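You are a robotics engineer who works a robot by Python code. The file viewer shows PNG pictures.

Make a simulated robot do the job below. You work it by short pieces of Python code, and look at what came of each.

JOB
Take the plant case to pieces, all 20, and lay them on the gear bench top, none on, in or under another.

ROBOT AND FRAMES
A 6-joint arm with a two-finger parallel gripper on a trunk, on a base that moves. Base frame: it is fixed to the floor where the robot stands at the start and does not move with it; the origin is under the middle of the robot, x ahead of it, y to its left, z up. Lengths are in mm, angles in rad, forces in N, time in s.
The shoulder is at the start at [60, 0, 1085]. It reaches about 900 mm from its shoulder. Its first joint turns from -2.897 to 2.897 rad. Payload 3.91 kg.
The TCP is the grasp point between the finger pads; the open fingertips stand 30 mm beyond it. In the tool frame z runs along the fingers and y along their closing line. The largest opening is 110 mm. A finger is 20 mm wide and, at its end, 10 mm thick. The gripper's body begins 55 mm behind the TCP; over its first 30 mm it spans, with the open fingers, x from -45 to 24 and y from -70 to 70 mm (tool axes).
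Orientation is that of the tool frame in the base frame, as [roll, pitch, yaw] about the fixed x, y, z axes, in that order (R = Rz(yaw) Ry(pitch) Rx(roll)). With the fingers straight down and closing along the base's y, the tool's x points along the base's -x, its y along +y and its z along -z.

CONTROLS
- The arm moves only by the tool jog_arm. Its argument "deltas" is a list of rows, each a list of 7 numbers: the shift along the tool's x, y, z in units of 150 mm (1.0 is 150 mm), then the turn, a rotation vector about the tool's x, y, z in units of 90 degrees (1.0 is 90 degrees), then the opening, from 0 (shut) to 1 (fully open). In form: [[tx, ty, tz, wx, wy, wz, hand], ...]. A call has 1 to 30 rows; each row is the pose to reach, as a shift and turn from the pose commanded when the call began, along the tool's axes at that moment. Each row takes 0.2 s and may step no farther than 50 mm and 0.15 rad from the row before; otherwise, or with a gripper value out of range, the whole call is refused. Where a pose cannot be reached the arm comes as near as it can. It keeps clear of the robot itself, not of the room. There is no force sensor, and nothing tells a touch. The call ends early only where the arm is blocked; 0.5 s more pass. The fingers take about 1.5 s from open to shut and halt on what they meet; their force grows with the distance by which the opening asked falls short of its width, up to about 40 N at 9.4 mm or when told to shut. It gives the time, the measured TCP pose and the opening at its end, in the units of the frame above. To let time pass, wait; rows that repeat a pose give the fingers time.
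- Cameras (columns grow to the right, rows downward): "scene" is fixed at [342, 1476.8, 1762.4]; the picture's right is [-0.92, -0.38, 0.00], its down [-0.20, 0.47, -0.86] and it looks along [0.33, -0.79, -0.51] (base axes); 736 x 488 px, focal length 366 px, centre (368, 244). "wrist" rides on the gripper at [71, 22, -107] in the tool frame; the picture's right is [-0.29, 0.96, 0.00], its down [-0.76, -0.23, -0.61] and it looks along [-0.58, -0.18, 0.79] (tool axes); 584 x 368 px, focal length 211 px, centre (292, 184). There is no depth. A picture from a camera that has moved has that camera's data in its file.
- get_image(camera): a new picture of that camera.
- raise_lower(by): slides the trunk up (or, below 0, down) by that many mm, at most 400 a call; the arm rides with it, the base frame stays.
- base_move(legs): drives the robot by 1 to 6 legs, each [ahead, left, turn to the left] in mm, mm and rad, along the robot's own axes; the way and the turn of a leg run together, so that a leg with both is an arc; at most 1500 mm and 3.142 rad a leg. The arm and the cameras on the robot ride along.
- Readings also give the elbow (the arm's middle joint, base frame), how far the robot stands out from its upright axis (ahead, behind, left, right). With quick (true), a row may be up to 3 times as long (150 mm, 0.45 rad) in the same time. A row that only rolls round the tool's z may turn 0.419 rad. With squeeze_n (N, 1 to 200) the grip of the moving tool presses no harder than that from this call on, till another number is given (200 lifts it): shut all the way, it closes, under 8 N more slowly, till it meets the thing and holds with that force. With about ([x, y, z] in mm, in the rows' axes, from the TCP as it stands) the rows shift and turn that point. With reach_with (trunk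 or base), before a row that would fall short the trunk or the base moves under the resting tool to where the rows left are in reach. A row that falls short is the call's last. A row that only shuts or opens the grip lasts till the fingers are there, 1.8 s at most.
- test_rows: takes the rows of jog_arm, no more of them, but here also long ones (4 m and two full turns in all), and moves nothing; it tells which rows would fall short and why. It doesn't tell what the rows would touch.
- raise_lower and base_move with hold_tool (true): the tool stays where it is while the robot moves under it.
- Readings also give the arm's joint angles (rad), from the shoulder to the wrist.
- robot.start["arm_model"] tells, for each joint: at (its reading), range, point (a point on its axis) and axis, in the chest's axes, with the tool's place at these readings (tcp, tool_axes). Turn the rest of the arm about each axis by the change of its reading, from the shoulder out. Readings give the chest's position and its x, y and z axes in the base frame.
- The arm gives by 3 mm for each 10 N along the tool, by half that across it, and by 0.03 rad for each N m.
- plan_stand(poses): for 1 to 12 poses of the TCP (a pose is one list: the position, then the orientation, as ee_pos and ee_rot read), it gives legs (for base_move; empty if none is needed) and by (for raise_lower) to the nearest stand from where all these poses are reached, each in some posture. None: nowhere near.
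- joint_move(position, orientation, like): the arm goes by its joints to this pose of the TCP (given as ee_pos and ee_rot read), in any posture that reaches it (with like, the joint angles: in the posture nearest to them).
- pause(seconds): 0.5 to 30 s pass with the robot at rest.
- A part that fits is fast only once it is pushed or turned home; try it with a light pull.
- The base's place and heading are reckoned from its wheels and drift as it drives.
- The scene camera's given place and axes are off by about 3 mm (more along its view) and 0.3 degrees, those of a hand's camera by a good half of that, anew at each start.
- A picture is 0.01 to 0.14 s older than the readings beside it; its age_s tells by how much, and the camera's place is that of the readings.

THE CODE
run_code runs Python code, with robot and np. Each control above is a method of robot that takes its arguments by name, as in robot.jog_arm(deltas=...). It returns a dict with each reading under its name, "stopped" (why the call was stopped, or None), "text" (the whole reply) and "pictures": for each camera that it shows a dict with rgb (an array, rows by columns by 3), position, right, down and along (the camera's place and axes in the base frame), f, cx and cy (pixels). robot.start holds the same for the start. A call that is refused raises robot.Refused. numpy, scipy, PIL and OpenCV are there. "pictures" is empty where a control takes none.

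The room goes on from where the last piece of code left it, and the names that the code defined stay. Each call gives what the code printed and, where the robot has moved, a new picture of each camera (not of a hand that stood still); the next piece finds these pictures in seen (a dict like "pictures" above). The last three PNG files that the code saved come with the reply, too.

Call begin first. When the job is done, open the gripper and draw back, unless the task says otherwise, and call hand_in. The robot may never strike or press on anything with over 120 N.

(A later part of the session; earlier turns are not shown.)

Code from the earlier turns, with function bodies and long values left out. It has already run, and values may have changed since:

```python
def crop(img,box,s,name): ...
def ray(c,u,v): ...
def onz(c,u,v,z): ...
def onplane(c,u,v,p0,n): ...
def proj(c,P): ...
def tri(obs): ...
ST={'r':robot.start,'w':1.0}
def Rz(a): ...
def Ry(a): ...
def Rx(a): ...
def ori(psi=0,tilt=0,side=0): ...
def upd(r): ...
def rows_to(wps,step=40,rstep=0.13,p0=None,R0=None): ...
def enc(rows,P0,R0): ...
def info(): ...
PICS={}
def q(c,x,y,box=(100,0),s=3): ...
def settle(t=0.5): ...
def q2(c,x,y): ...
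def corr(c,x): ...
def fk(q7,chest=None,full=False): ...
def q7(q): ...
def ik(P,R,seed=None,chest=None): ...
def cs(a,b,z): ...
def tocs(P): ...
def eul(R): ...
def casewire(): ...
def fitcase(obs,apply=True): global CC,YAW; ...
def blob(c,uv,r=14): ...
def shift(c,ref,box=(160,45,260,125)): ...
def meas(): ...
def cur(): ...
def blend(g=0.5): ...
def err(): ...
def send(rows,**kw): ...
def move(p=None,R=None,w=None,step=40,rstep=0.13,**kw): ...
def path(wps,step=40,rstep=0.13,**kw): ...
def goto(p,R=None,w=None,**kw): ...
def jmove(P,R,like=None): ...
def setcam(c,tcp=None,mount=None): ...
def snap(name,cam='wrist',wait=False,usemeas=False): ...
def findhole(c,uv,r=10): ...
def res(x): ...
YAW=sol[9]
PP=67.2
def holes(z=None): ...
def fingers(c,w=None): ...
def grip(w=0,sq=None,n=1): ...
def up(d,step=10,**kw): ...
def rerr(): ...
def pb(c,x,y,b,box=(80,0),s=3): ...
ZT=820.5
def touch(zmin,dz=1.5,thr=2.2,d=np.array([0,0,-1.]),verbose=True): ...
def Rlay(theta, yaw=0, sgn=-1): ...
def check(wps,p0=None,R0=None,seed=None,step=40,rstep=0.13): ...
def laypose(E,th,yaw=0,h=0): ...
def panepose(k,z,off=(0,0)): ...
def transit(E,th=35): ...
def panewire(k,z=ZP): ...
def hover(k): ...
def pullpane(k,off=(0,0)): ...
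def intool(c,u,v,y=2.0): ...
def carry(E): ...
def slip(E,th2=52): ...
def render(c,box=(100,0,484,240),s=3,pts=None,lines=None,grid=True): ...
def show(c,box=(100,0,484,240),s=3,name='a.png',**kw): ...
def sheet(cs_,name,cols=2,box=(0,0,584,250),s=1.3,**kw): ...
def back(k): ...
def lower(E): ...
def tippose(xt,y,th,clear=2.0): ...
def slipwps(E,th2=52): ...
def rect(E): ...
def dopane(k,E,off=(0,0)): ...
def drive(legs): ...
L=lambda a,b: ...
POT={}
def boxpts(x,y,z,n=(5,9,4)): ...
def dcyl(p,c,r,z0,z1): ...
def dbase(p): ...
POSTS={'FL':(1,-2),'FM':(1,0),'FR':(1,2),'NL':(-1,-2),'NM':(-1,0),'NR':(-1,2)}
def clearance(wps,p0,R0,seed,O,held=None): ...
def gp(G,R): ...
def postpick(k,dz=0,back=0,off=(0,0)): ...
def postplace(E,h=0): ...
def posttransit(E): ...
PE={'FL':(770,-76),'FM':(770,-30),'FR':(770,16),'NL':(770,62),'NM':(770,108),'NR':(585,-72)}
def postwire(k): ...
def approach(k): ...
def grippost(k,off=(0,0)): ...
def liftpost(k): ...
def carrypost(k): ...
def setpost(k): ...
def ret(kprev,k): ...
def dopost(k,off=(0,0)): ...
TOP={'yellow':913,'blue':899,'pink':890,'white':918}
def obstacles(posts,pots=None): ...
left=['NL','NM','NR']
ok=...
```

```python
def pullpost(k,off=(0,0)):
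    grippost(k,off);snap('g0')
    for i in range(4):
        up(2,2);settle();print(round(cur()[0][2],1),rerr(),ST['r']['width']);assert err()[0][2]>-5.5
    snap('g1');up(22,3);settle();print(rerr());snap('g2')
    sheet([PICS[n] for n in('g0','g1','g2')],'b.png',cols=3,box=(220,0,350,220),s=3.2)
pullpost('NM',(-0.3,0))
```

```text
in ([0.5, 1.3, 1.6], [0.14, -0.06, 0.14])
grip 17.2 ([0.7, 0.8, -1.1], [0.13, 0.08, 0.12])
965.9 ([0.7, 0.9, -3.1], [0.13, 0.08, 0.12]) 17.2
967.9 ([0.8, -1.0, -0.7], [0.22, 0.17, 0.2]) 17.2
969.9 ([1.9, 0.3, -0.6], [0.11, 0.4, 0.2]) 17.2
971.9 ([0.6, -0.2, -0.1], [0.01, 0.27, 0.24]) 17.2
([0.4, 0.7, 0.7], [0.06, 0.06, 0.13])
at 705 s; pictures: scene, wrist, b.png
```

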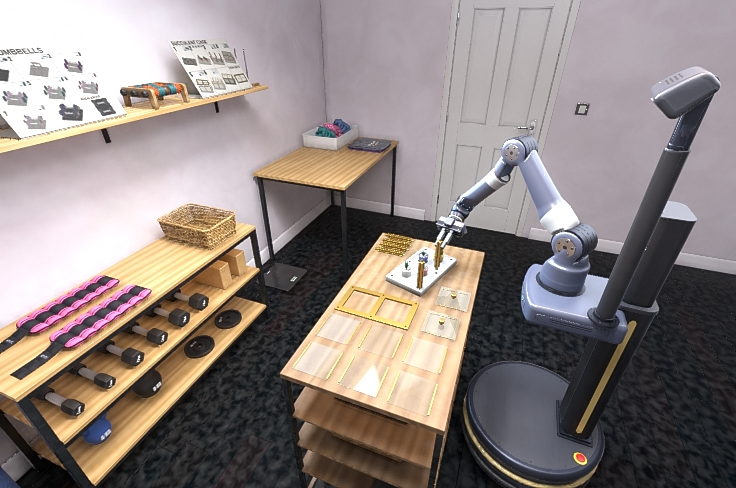

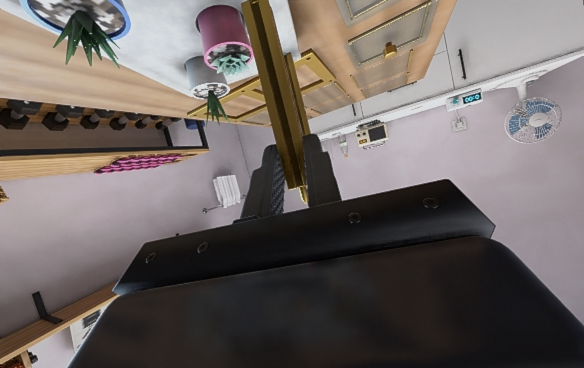

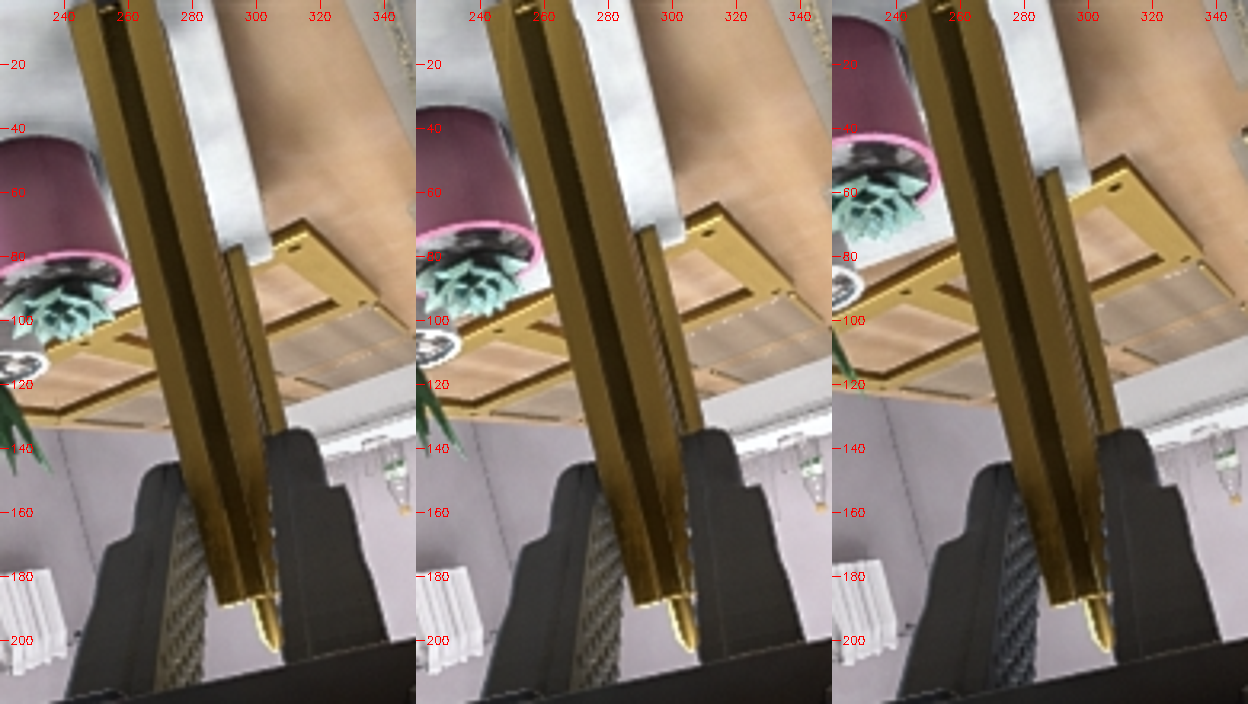

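```python
def finishpost(k):
    up(135,20);settle();snap('g1');carrypost(k);snap('pp');setpost(k)
    sheet([PICS[n] for n in('g0','g1','pp','pq')],'b.png',box=(170,0,420,220),s=2.2)
finishpost('NM');c=ret('NM','NR');info()
```

```text
pre ([0.4, 0.1, 0.4], [-0.02, -0.02, -0.01]) 17.2
[(853.7, -0.3), (852.2, -0.0), (850.7, 0.6), (849.2, 2.1), (847.7, 3.6)]
contact 0.1
t 748.4 pos [578.7, 251.2, 962.8] rot [-3.137, 1.013, -1.863] w 43.6 q [0.305, 0.951, 0.0, 1.581, 1.222, 1.126, -2.459]
at 748 s; pictures: scene, wrist, b.png, a.png
```

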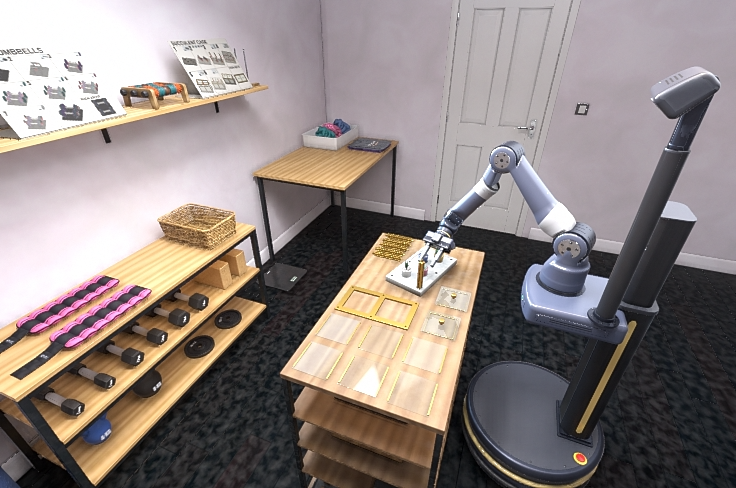

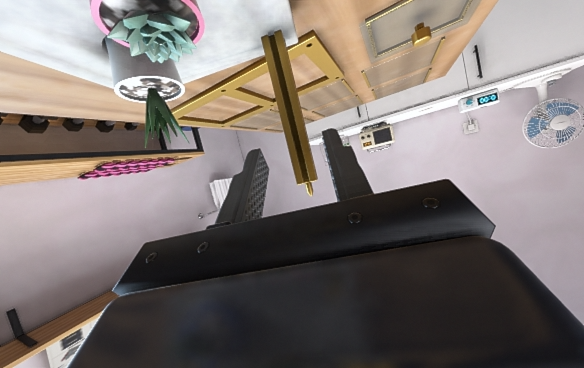

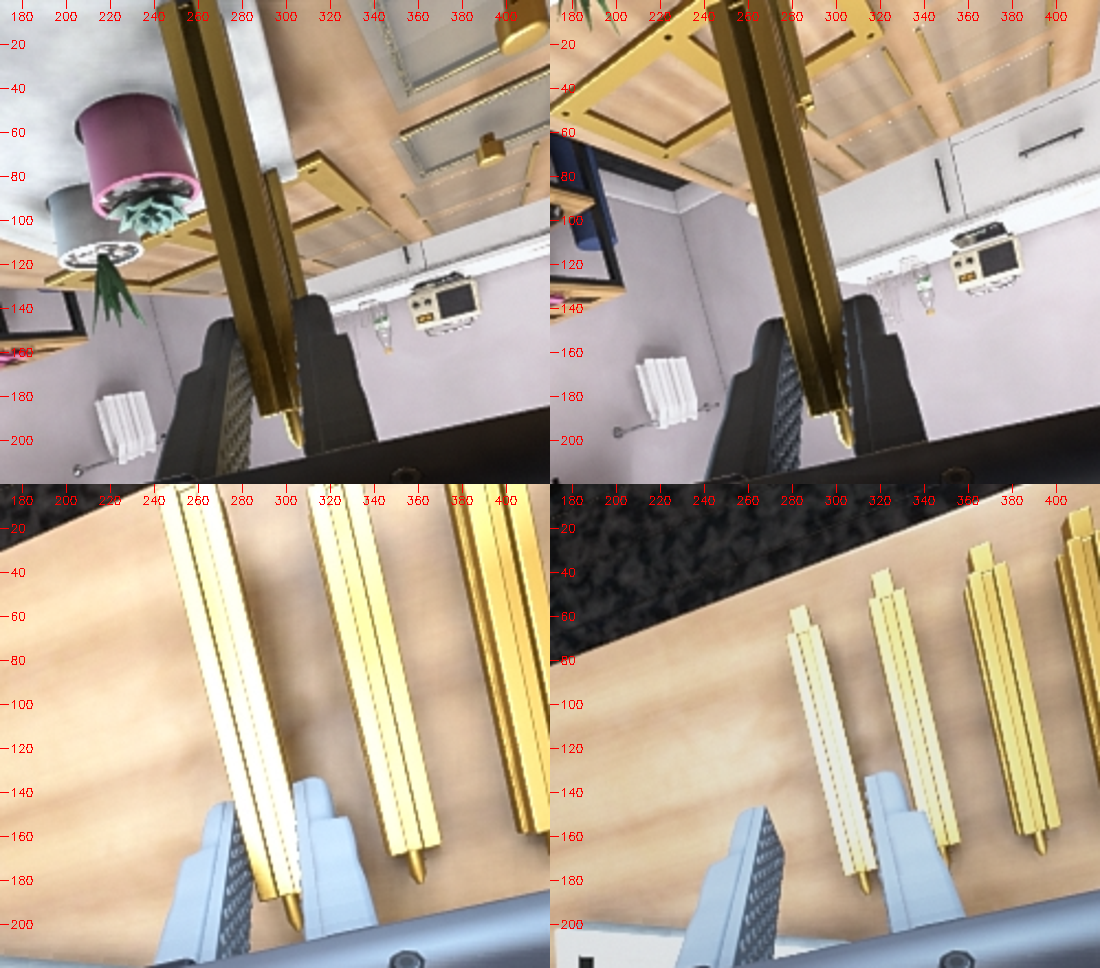

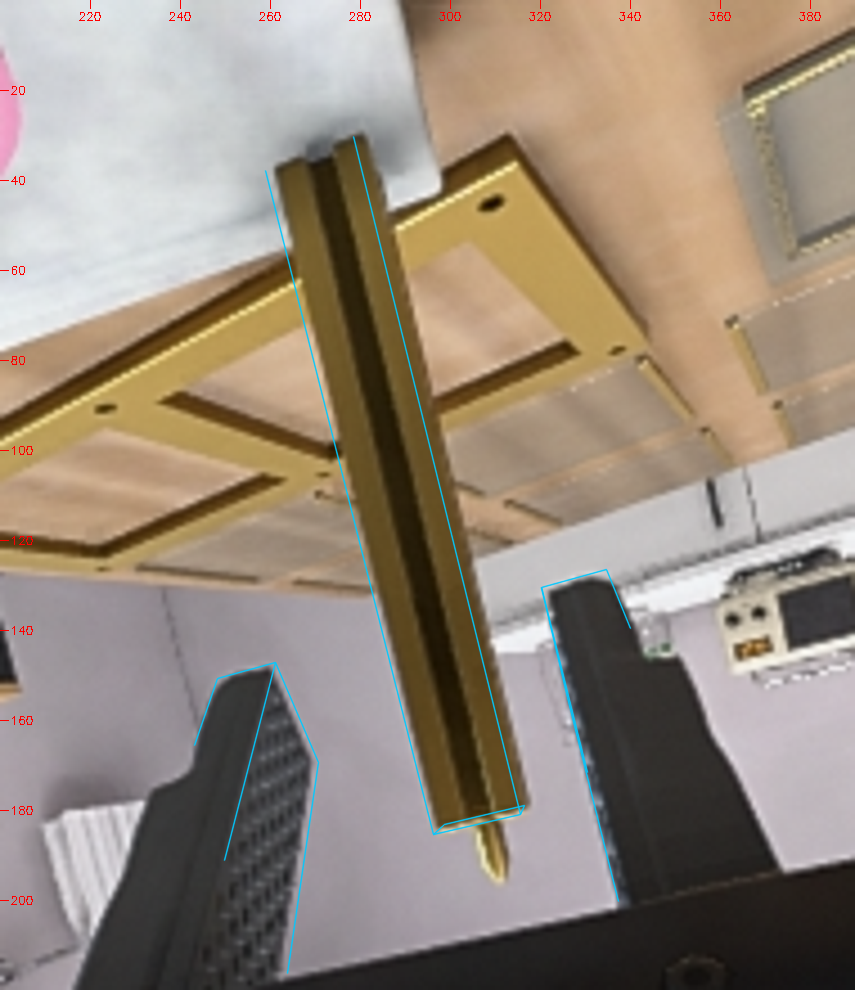

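```python
PE['NR']=(575,-72)
pullpost('NR',(-1.0,0))
```

```text
in ([0.2, -1.8, -1.3], [-0.0, -0.15, -0.11])
grip 17.5 ([-0.4, -1.4, -1.6], [-0.2, -0.02, 0.33])
965.9 ([-0.3, -1.4, -3.6], [-0.2, -0.02, 0.22]) 17.5
967.9 ([-0.4, -1.8, -1.6], [-0.19, 0.04, 0.37]) 17.5
969.9 ([0.0, -0.8, -0.6], [-0.21, -0.05, 0.23]) 17.5
971.9 ([0.4, -0.9, -0.2], [0.03, -0.03, 0.31]) 17.5
([-0.3, -2.0, -1.0], [-0.16, -0.07, 0.28])
at 758 s; pictures: scene, wrist, b.png
```

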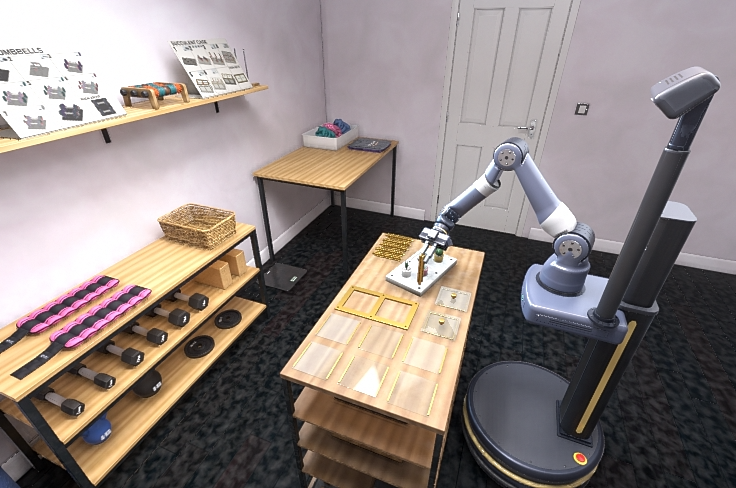

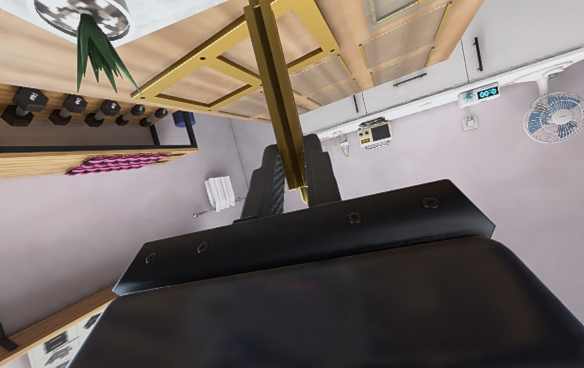

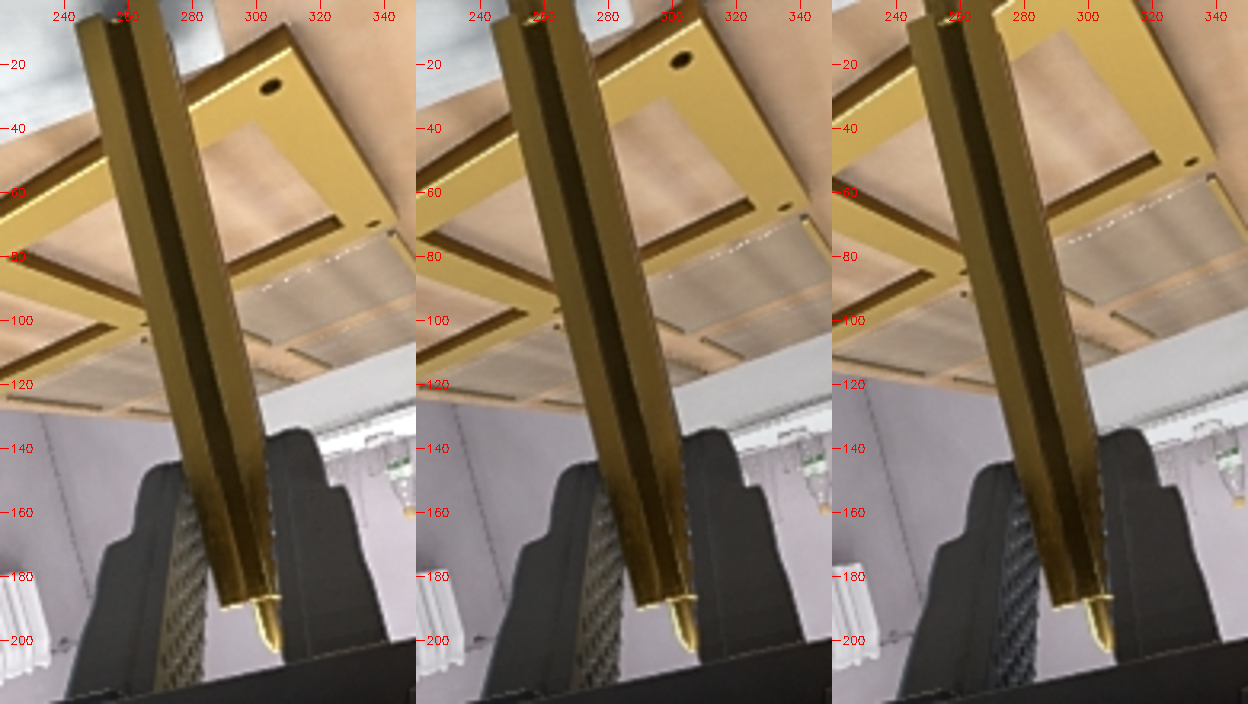

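```python
finishpost('NR')
W=[gp([540,-20,1000],ori(-150,15)),(np.array([570,100,1020.]),ori(-70)),(cs(-20,0,1010),ori(0))];print(check(W))
path(W);goto(*W[-1],110);c=snap('o6')
def circ(L,z,r=23): return [cs(L[0]+r*np.cos(t),L[1]+r*np.sin(t),z) for t in np.linspace(0,2*np.pi,25)]
show(c,name='a.png',lines=[circ(L,875) for L in POT.values()],pts=holes(850))
```

```text
pre ([0.1, -0.1, -1.2], [-0.01, -0.06, -0.12]) 17.5
[(853.7, 1.0), (852.2, 0.6), (850.7, 2.1), (849.2, 3.6)]
contact 1.6
{'maxerr': np.float64(0.0), 'maxstep': 0.17, 'margin': array([2.17, 1.22, 1.1 , 1.98, 0.97, 1.16]), 'q6min': 0.45, 'end': array([ 0.11,  0.76,  0.  ,  1.34, -0.  ,  1.03, -0.11])}
at 796 s; pictures: scene, wrist, b.png, a.png
```

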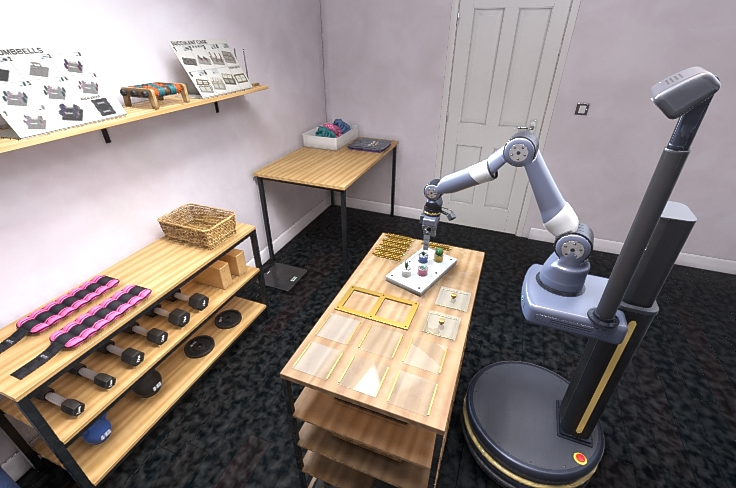

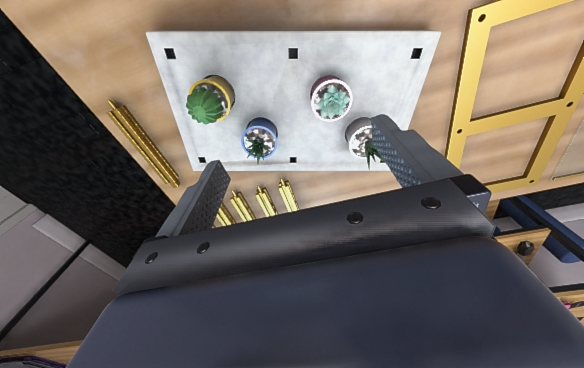

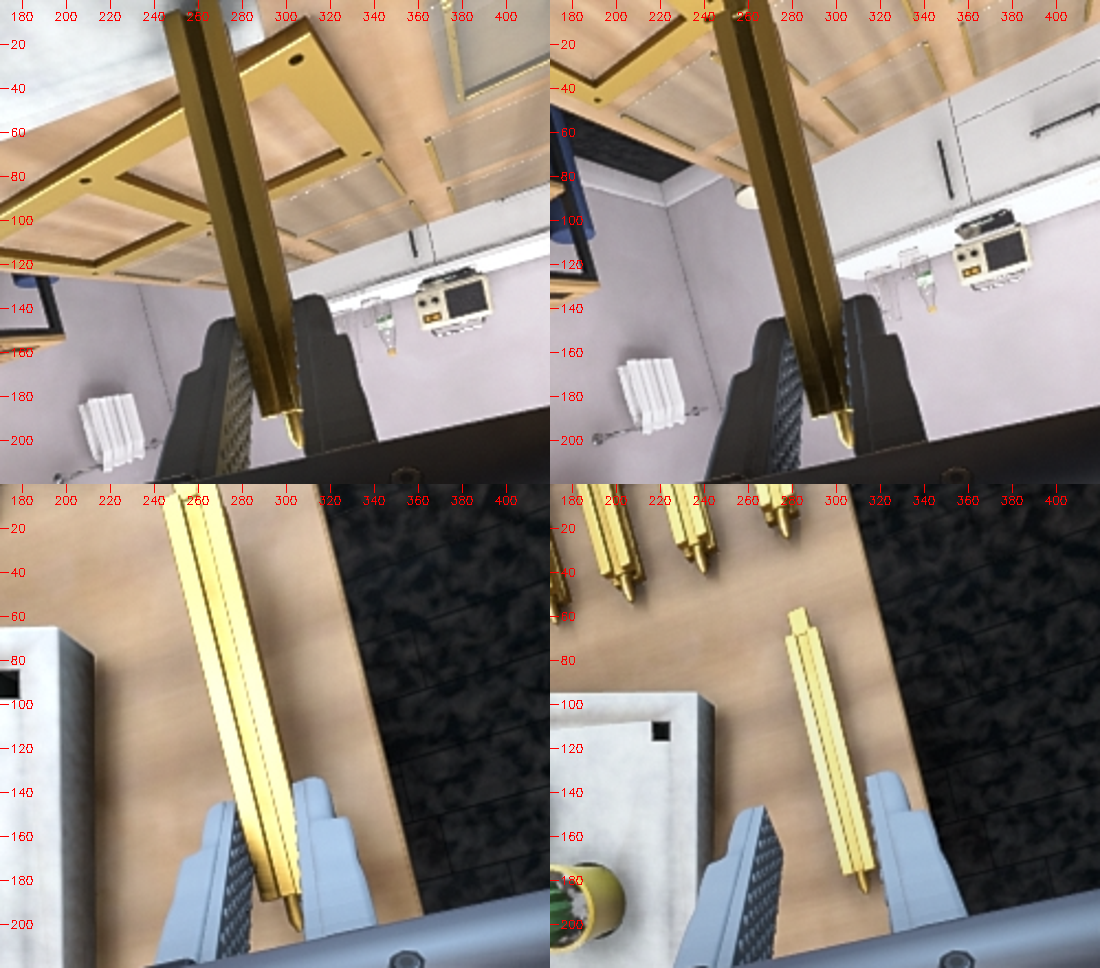

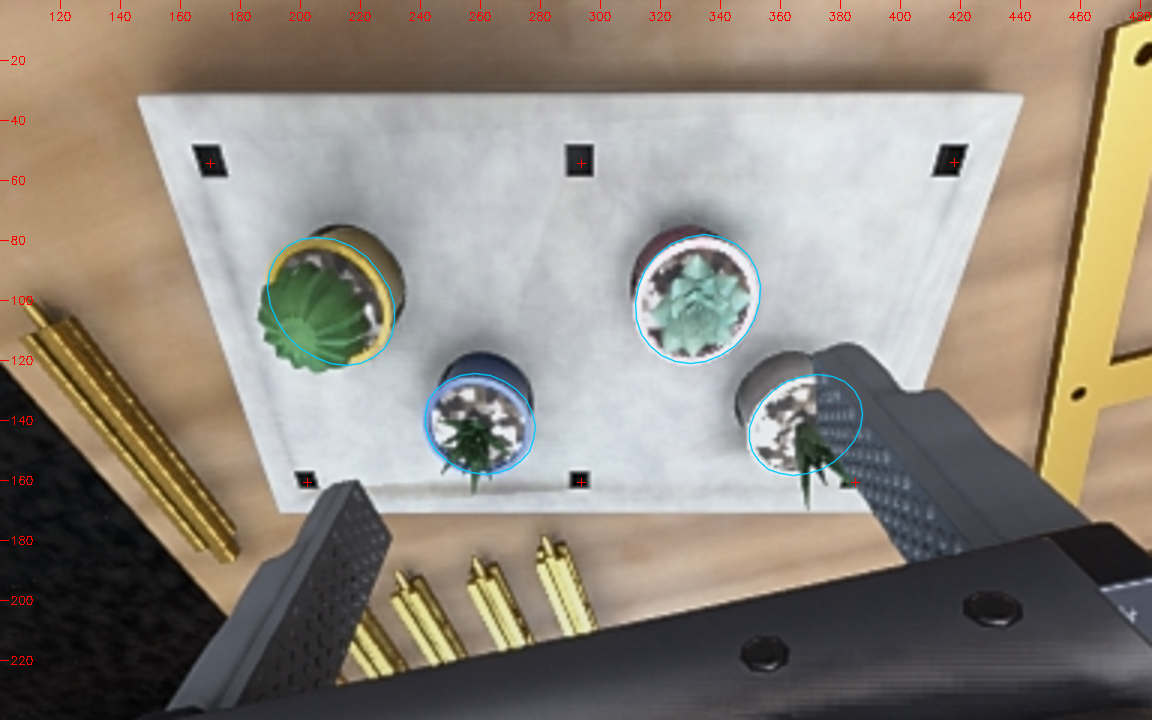

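```python
def pickpot(k):
    L=POT[k];R=ori(YAW)
    move(cs(L[0],L[1],985),R,66);goto(cs(L[0],L[1],935),R,66,step=20)
    c=snap('h');
    move(cs(L[0],L[1],886),step=10);settle();print('in',rerr());assert abs(err()[0][2])<3
    wd=grip(0,20);print('grip',wd,rerr());assert 38<wd<50
    snap('g0')
    for i in range(3):
        up(2,2);settle();print(round(cur()[0][2],1),rerr(),ST['r']['width']);assert err()[0][2]>-5.5
    up(14,4);up(75,15);settle();snap('g1')
    sheet([PICS[n] for n in('h','g0','g1')],'a.png',cols=3,box=(220,30,370,220),s=3,lines=[circ(L,875)])
pickpot('yellow')
s=snap('s',cam='scene');show(s,box=(380,200,480,300),s=8,name='b.png',grid=False)
```

```text
in ([0.9, -1.1, 0.8], [0.2, -0.06, 0.06])
grip 43.6 ([-0.5, -0.4, 0.7], [-0.06, 0.08, -0.11])
888.0 ([-0.5, -0.7, -1.5], [-0.06, 0.08, -0.11]) 43.6
890.0 ([0.4, -0.5, 0.0], [-0.18, 0.11, -0.11]) 43.6
892.0 ([-1.1, -1.2, -0.6], [-0.18, 0.11, -0.11]) 43.6
at 809 s; pictures: scene, wrist, a.png, b.png
```

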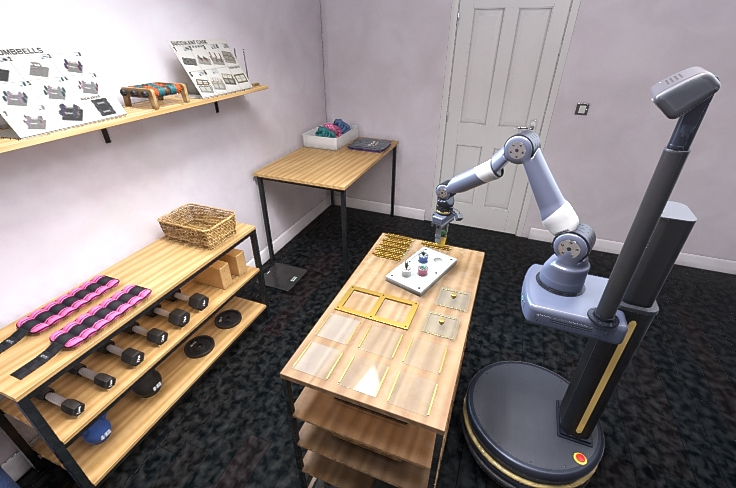

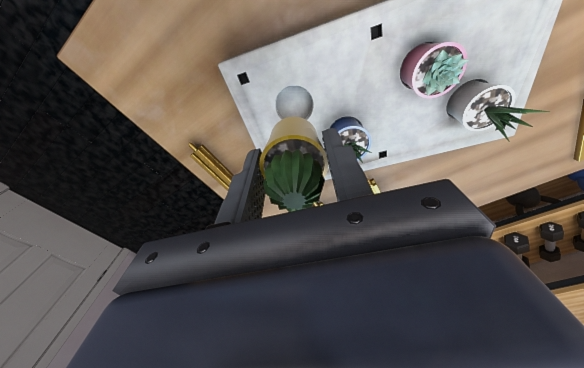

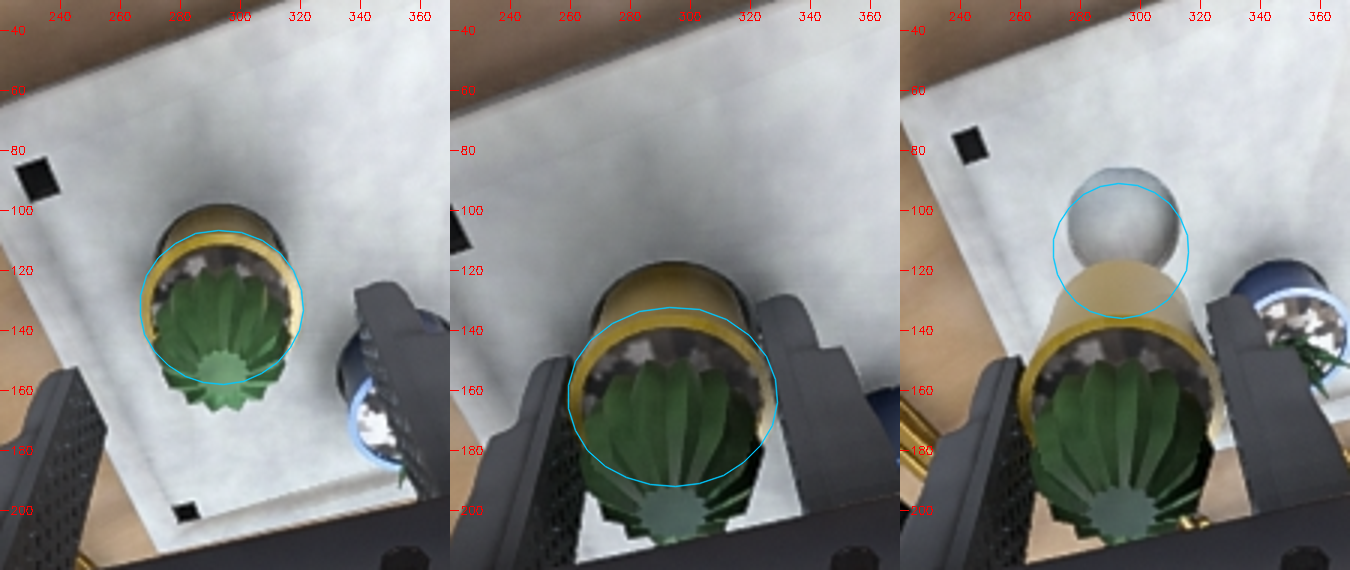

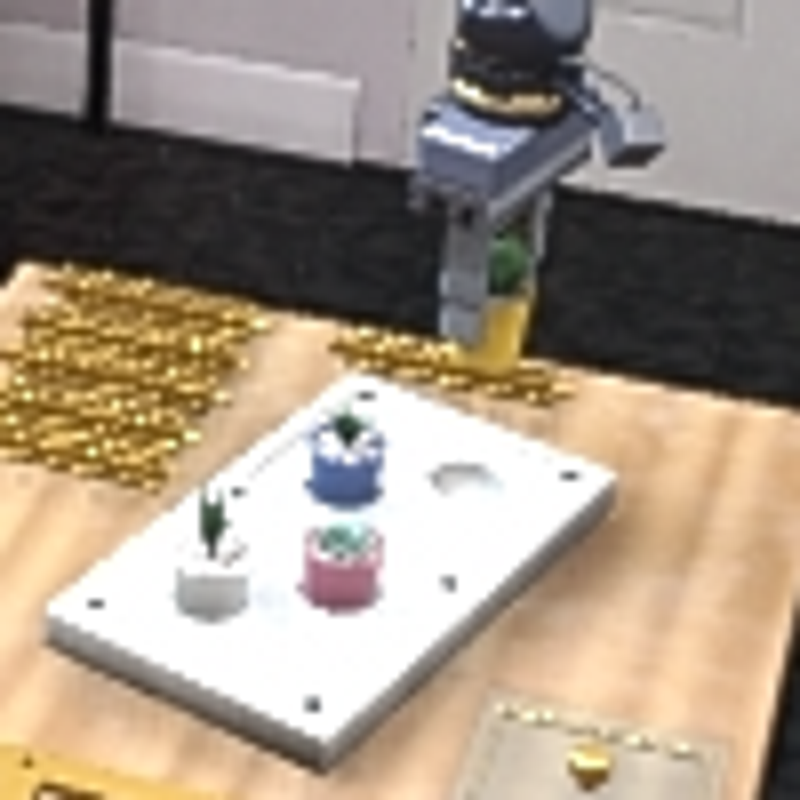

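```python
c=PICS['g1'];P,R=c['tcp']
for r in(19,22): print(r,R.T@(onplane(c,293.5,117,P+R[:,0]*r,R[:,0])-P))
def setpot(xy,zhi,zlo):
    R=ori(0);path([(np.array([xy[0],xy[1],975.]),R)],step=25,rstep=0.08)
    goto(np.array([xy[0],xy[1],zhi+15.]),R,step=18);move([xy[0],xy[1],zhi],step=5)
    zc=touch(zlo);print('contact',round(zc,1));assert err()[0][2]>1.2
    move([xy[0],xy[1],zc-0.3]);settle();P,R=cur()
    send([(P,R,w/110) for w in(48,52,56,60,64,64)],squeeze_n=200);settle()
    up(30,8);up(75,20);settle();c=snap('pq');show(c,name='b.png',box=(60,0,524,240),s=2.5);return zc
zc=setpot((440,-62),880,853)
```

```text
19 [19.    5.43 45.23]
22 [22.    6.32 36.59]
[(878.5, -0.3), (877.0, -0.0), (875.5, 0.7), (874.0, -0.5), (872.5, 0.6), (871.0, -0.1), (869.5, 0.5), (868.0, 1.9), (866.5, 3.4)]
contact 869.9
at 832 s; pictures: scene, wrist, b.png
```

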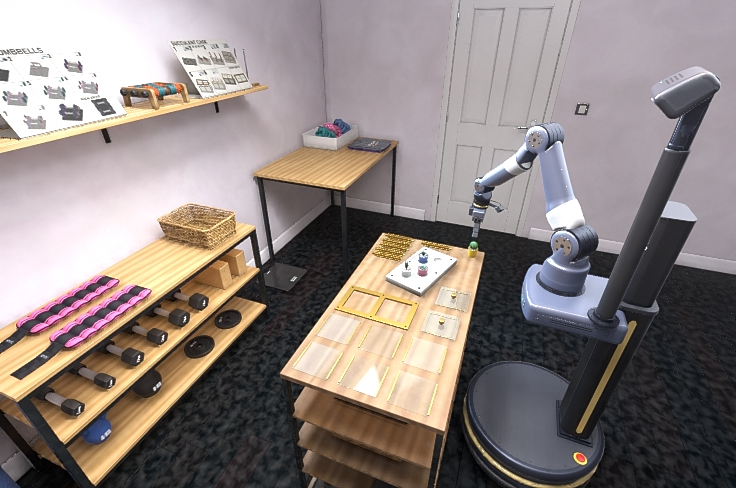

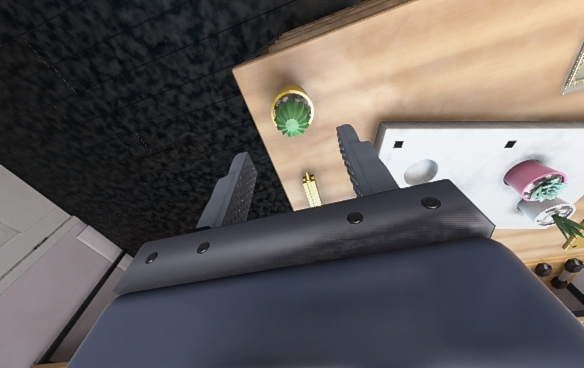

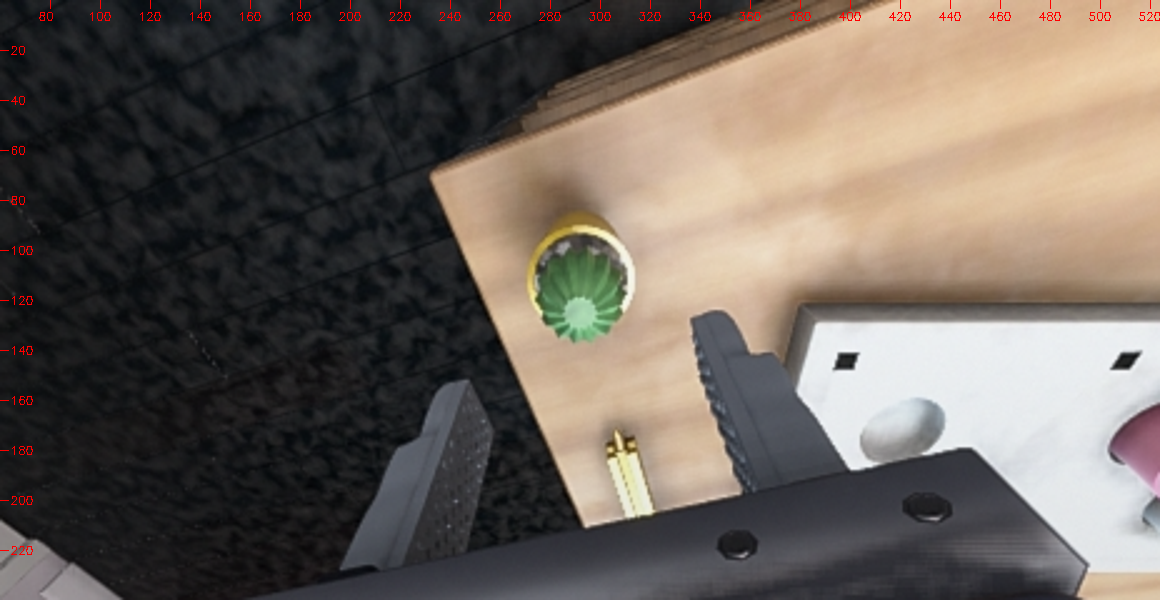

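```python
pickpot('blue');zc=setpot((436,18),877,860)
```

```text
in ([0.6, -0.1, 0.4], [-0.2, -0.06, -0.05])
grip 44.0 ([0.3, 0.2, 0.1], [-0.07, -0.04, -0.05])
888.0 ([-0.3, -0.5, 0.0], [-0.07, -0.04, -0.05]) 44.0
890.0 ([-1.3, 1.5, -0.4], [-0.07, -0.04, -0.05]) 44.0
892.0 ([0.2, -0.1, 0.7], [-0.07, -0.04, -0.05]) 44.0
no contact down to 860.5
[(875.5, -0.5), (874.0, -1.5), (872.5, -0.6), (871.0, 0.9), (869.5, 0.4), (868.0, 0.6), (866.5, 0.6), (865.0, 0.4), (863.5, -1.2), (862.0, 1.0), (860.5, 0.5)]
contact 860.6
Traceback (most recent call last):
  File "code59", line 2, in <module>
    pickpot('blue');zc=setpot((436,18),877,860)
                       ~~~~~~^^^^^^^^^^^^^^^^^^
  File "code58", line 7, in setpot
    zc=touch(zlo);print('contact',round(zc,1));assert err()[0][2]>1.2
                                                      ^^^^^^^^^^^^^^^
AssertionError
at 865 s; pictures: scene, wrist, a.png
```

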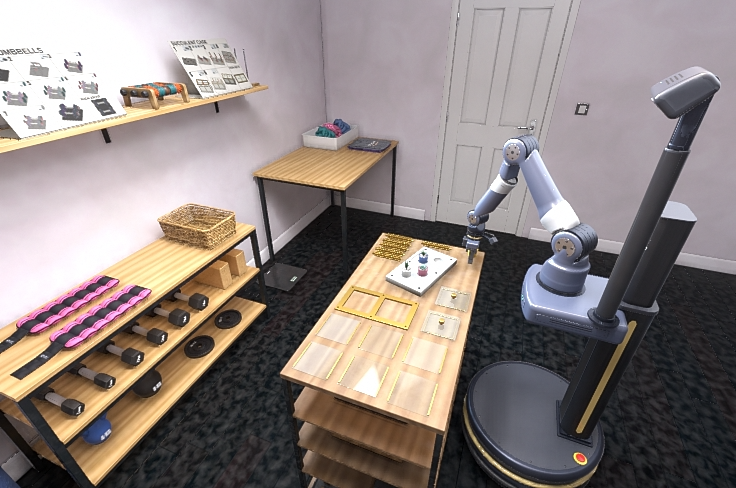

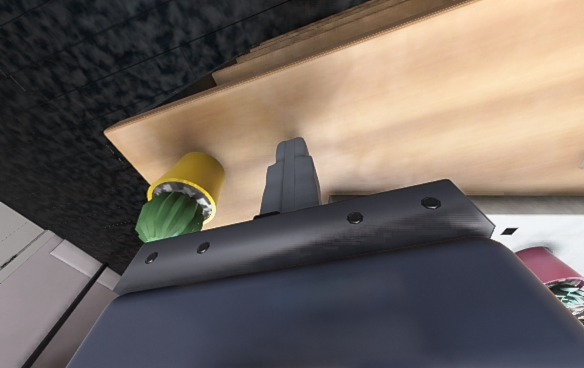

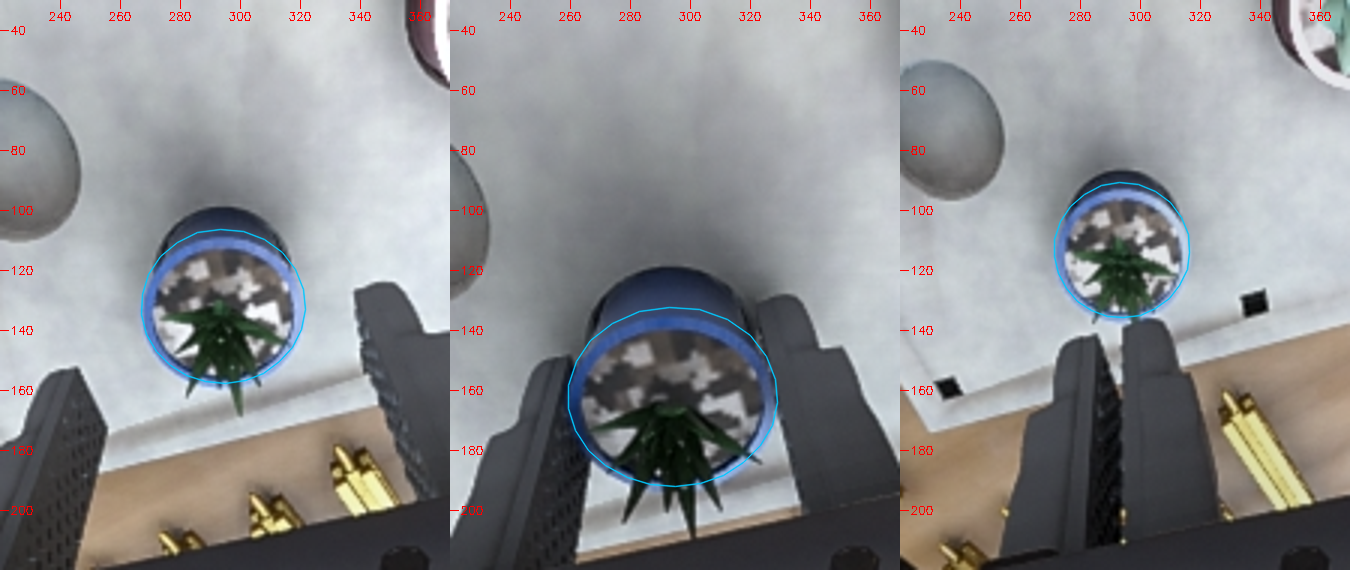

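```python
up(115,25);L=POT['blue'];R=ori(YAW)
move(cs(L[0],L[1],975),R,66,squeeze_n=200);goto(cs(L[0],L[1],935),R,66,step=20);snap('h')
move(cs(L[0],L[1],885),step=10);settle();print('in',rerr())
wd=grip(0,25);print('grip',wd,rerr());settle(1.0);print(ST['r']['width']);snap('g0')
names=['h','g0']
for i in range(4):
    up(2,2);settle();print(round(cur()[0][2],1),rerr(),ST['r']['width']);snap('u%d'%i);names.append('u%d'%i)
    if err()[0][2]<-5.5: break
sheet([PICS[n] for n in names],'a.png',cols=3,box=(220,70,370,220),s=3,lines=[circ(L,875)])
```

```text
in ([-0.5, -0.5, -1.1], [-0.06, 0.02, -0.16])
grip 43.7 ([-0.5, -0.2, -1.5], [-0.12, 0.22, -0.28])
43.7
887.0 ([0.8, 0.6, 0.3], [-0.12, 0.22, -0.28]) 43.7
889.0 ([-0.0, 1.2, -0.4], [-0.12, 0.22, -0.28]) 43.7
891.0 ([1.1, -0.3, 0.1], [-0.12, 0.22, -0.28]) 43.7
893.0 ([-0.3, 1.1, -0.5], [-0.12, 0.22, -0.28]) 43.7
at 881 s; pictures: scene, wrist, a.png
```

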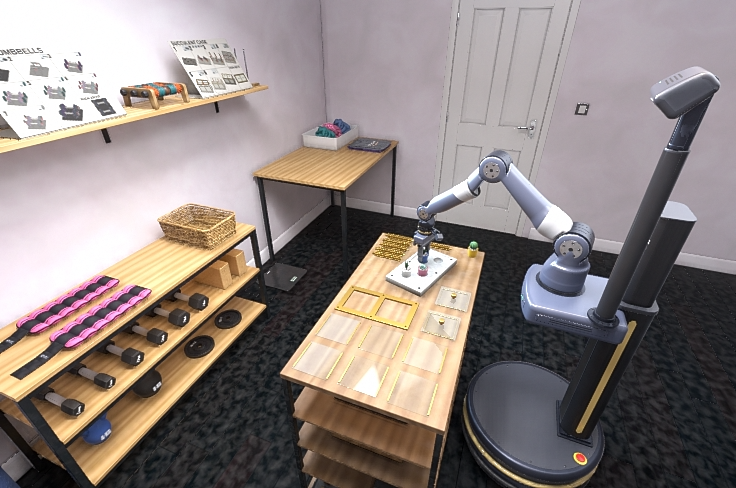

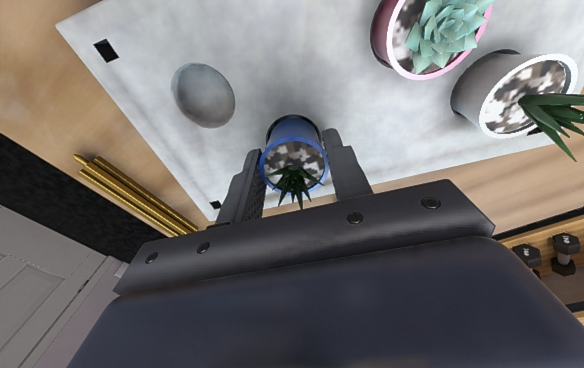

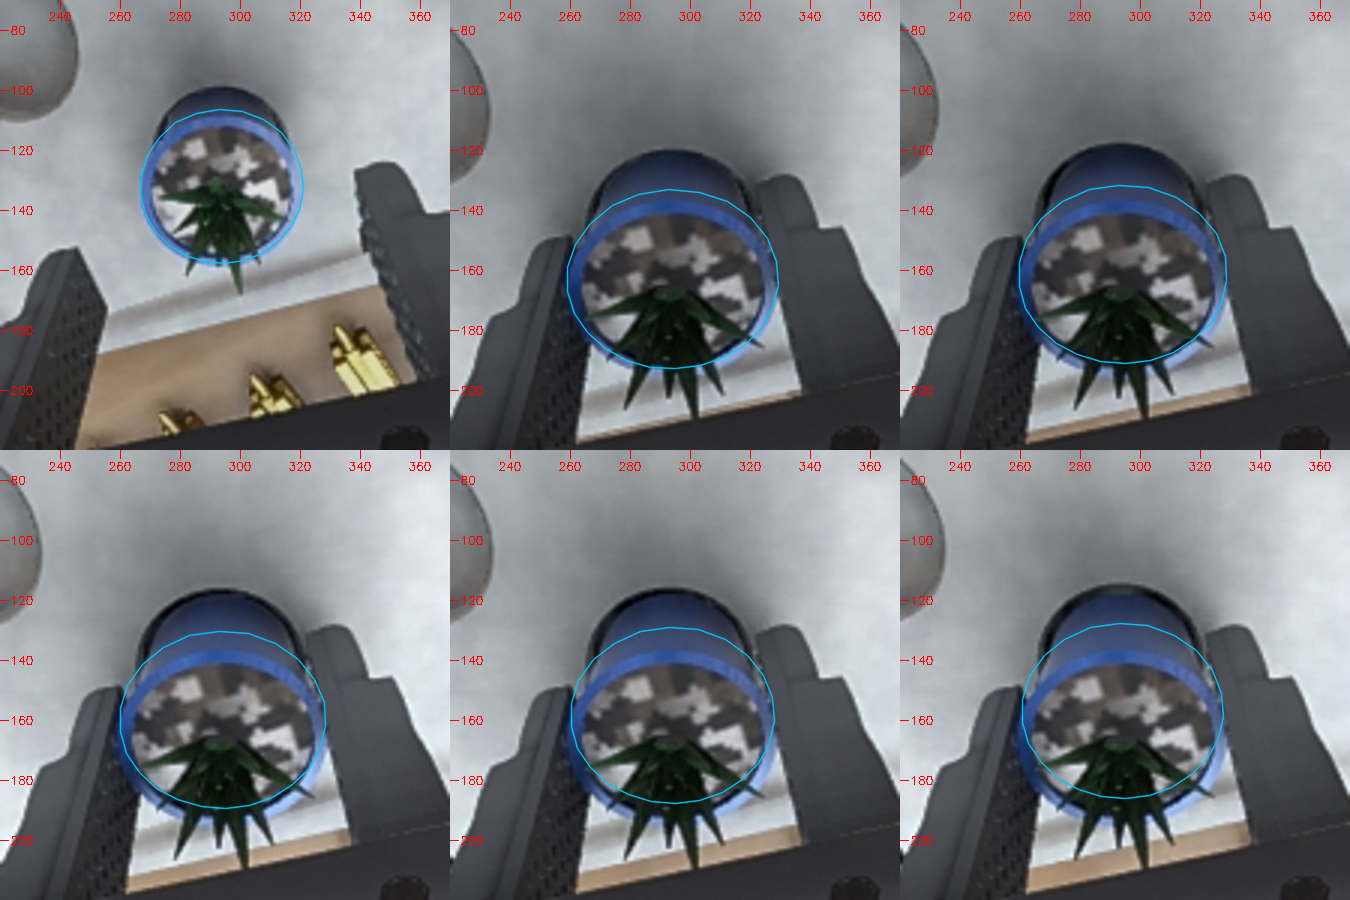

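```python
names=[]
for i in range(6):
    up(3,1.5);settle();print(round(cur()[0][2],1),rerr(),ST['r']['width']);snap('u%d'%i);names.append('u%d'%i)
    if err()[0][2]<-4 or ST['r']['width']<42: break
sheet([PICS[n] for n in names],'a.png',cols=3,box=(220,70,370,220),s=3,lines=[circ(L,875)])
```

```text
896.0 ([0.9, -0.4, 0.0], [-0.12, 0.22, -0.28]) 43.7
899.0 ([1.1, 0.4, -1.4], [-0.12, 0.22, -0.28]) 43.7
902.0 ([1.4, 0.8, -0.3], [-0.12, 0.22, -0.28]) 43.7
905.0 ([0.6, 0.3, 0.8], [-0.12, 0.22, -0.28]) 43.7
908.0 ([0.2, 0.5, -1.2], [-0.12, 0.22, -0.28]) 43.7
911.0 ([0.5, -0.1, 0.7], [-0.12, 0.22, -0.28]) 43.7
at 888 s; pictures: scene, wrist, a.png
```

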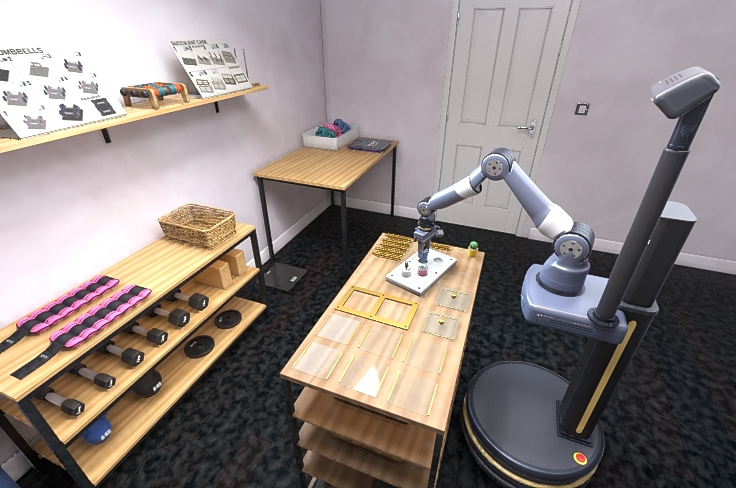

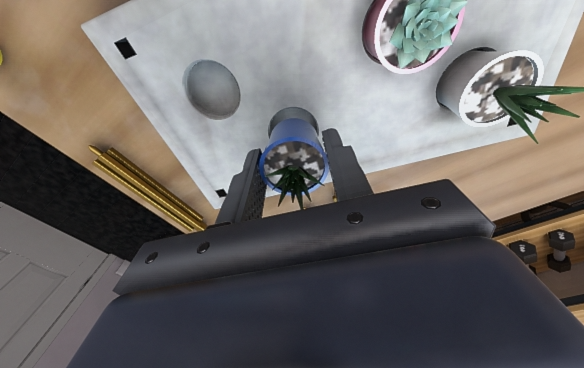

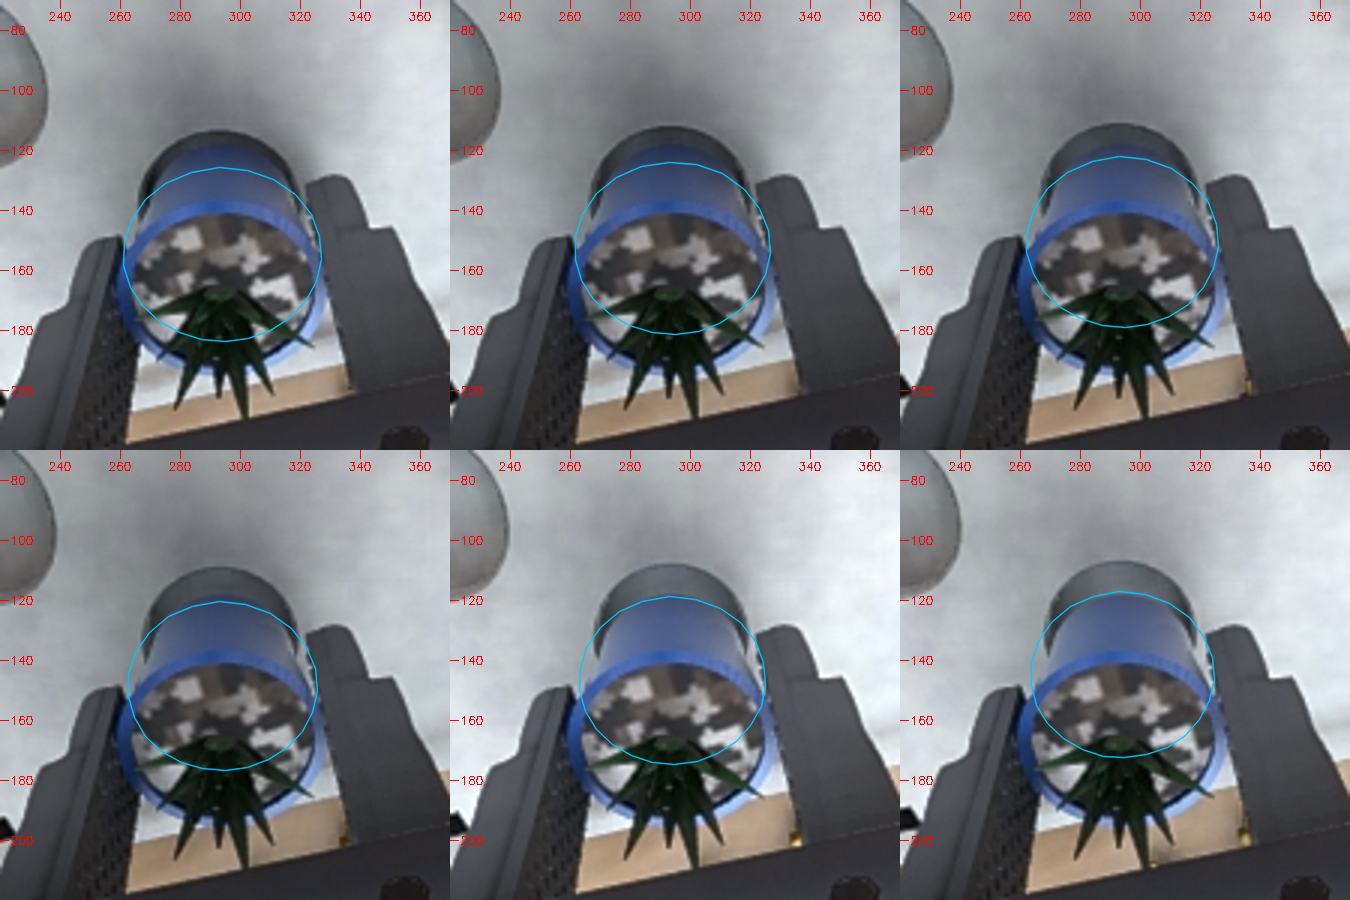

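```python
def held():
    settle();w=ST['r']['width'];assert 42<w<46,w
def setpot(xy,zexp,zc=921.,via=()):
    R=ori(0);P,R0=cur();move([P[0],P[1],zc],step=5);held()
    for v in via: move([v[0],v[1],zc],step=15);held()
    path([(np.array([xy[0],xy[1],zc]),R)],step=15,rstep=0.05);held()
    goto(np.array([xy[0],xy[1],zexp+18.]),R,step=10);held();move([xy[0],xy[1],zexp+6],step=4)
    zc=touch(zexp-8);print('contact',round(zc,1));assert err()[0][2]>1.2
    move([xy[0],xy[1],zc-0.3]);settle();P,R=cur()
    send([(P,R,w/110) for w in(48,52,56,60,64,64)],squeeze_n=200);settle()
    up(30,8);up(75,20);settle();c=snap('pq');show(c,name='b.png',box=(60,0,524,240),s=2.5);return zc
zc=setpot((436,18),868)
```

```text
[(872.5, 0.2), (871.0, 0.2), (869.5, -0.7), (868.0, -0.2), (866.5, 1.3), (865.0, 2.7)]
contact 867.8
at 910 s; pictures: scene, wrist, b.png
```

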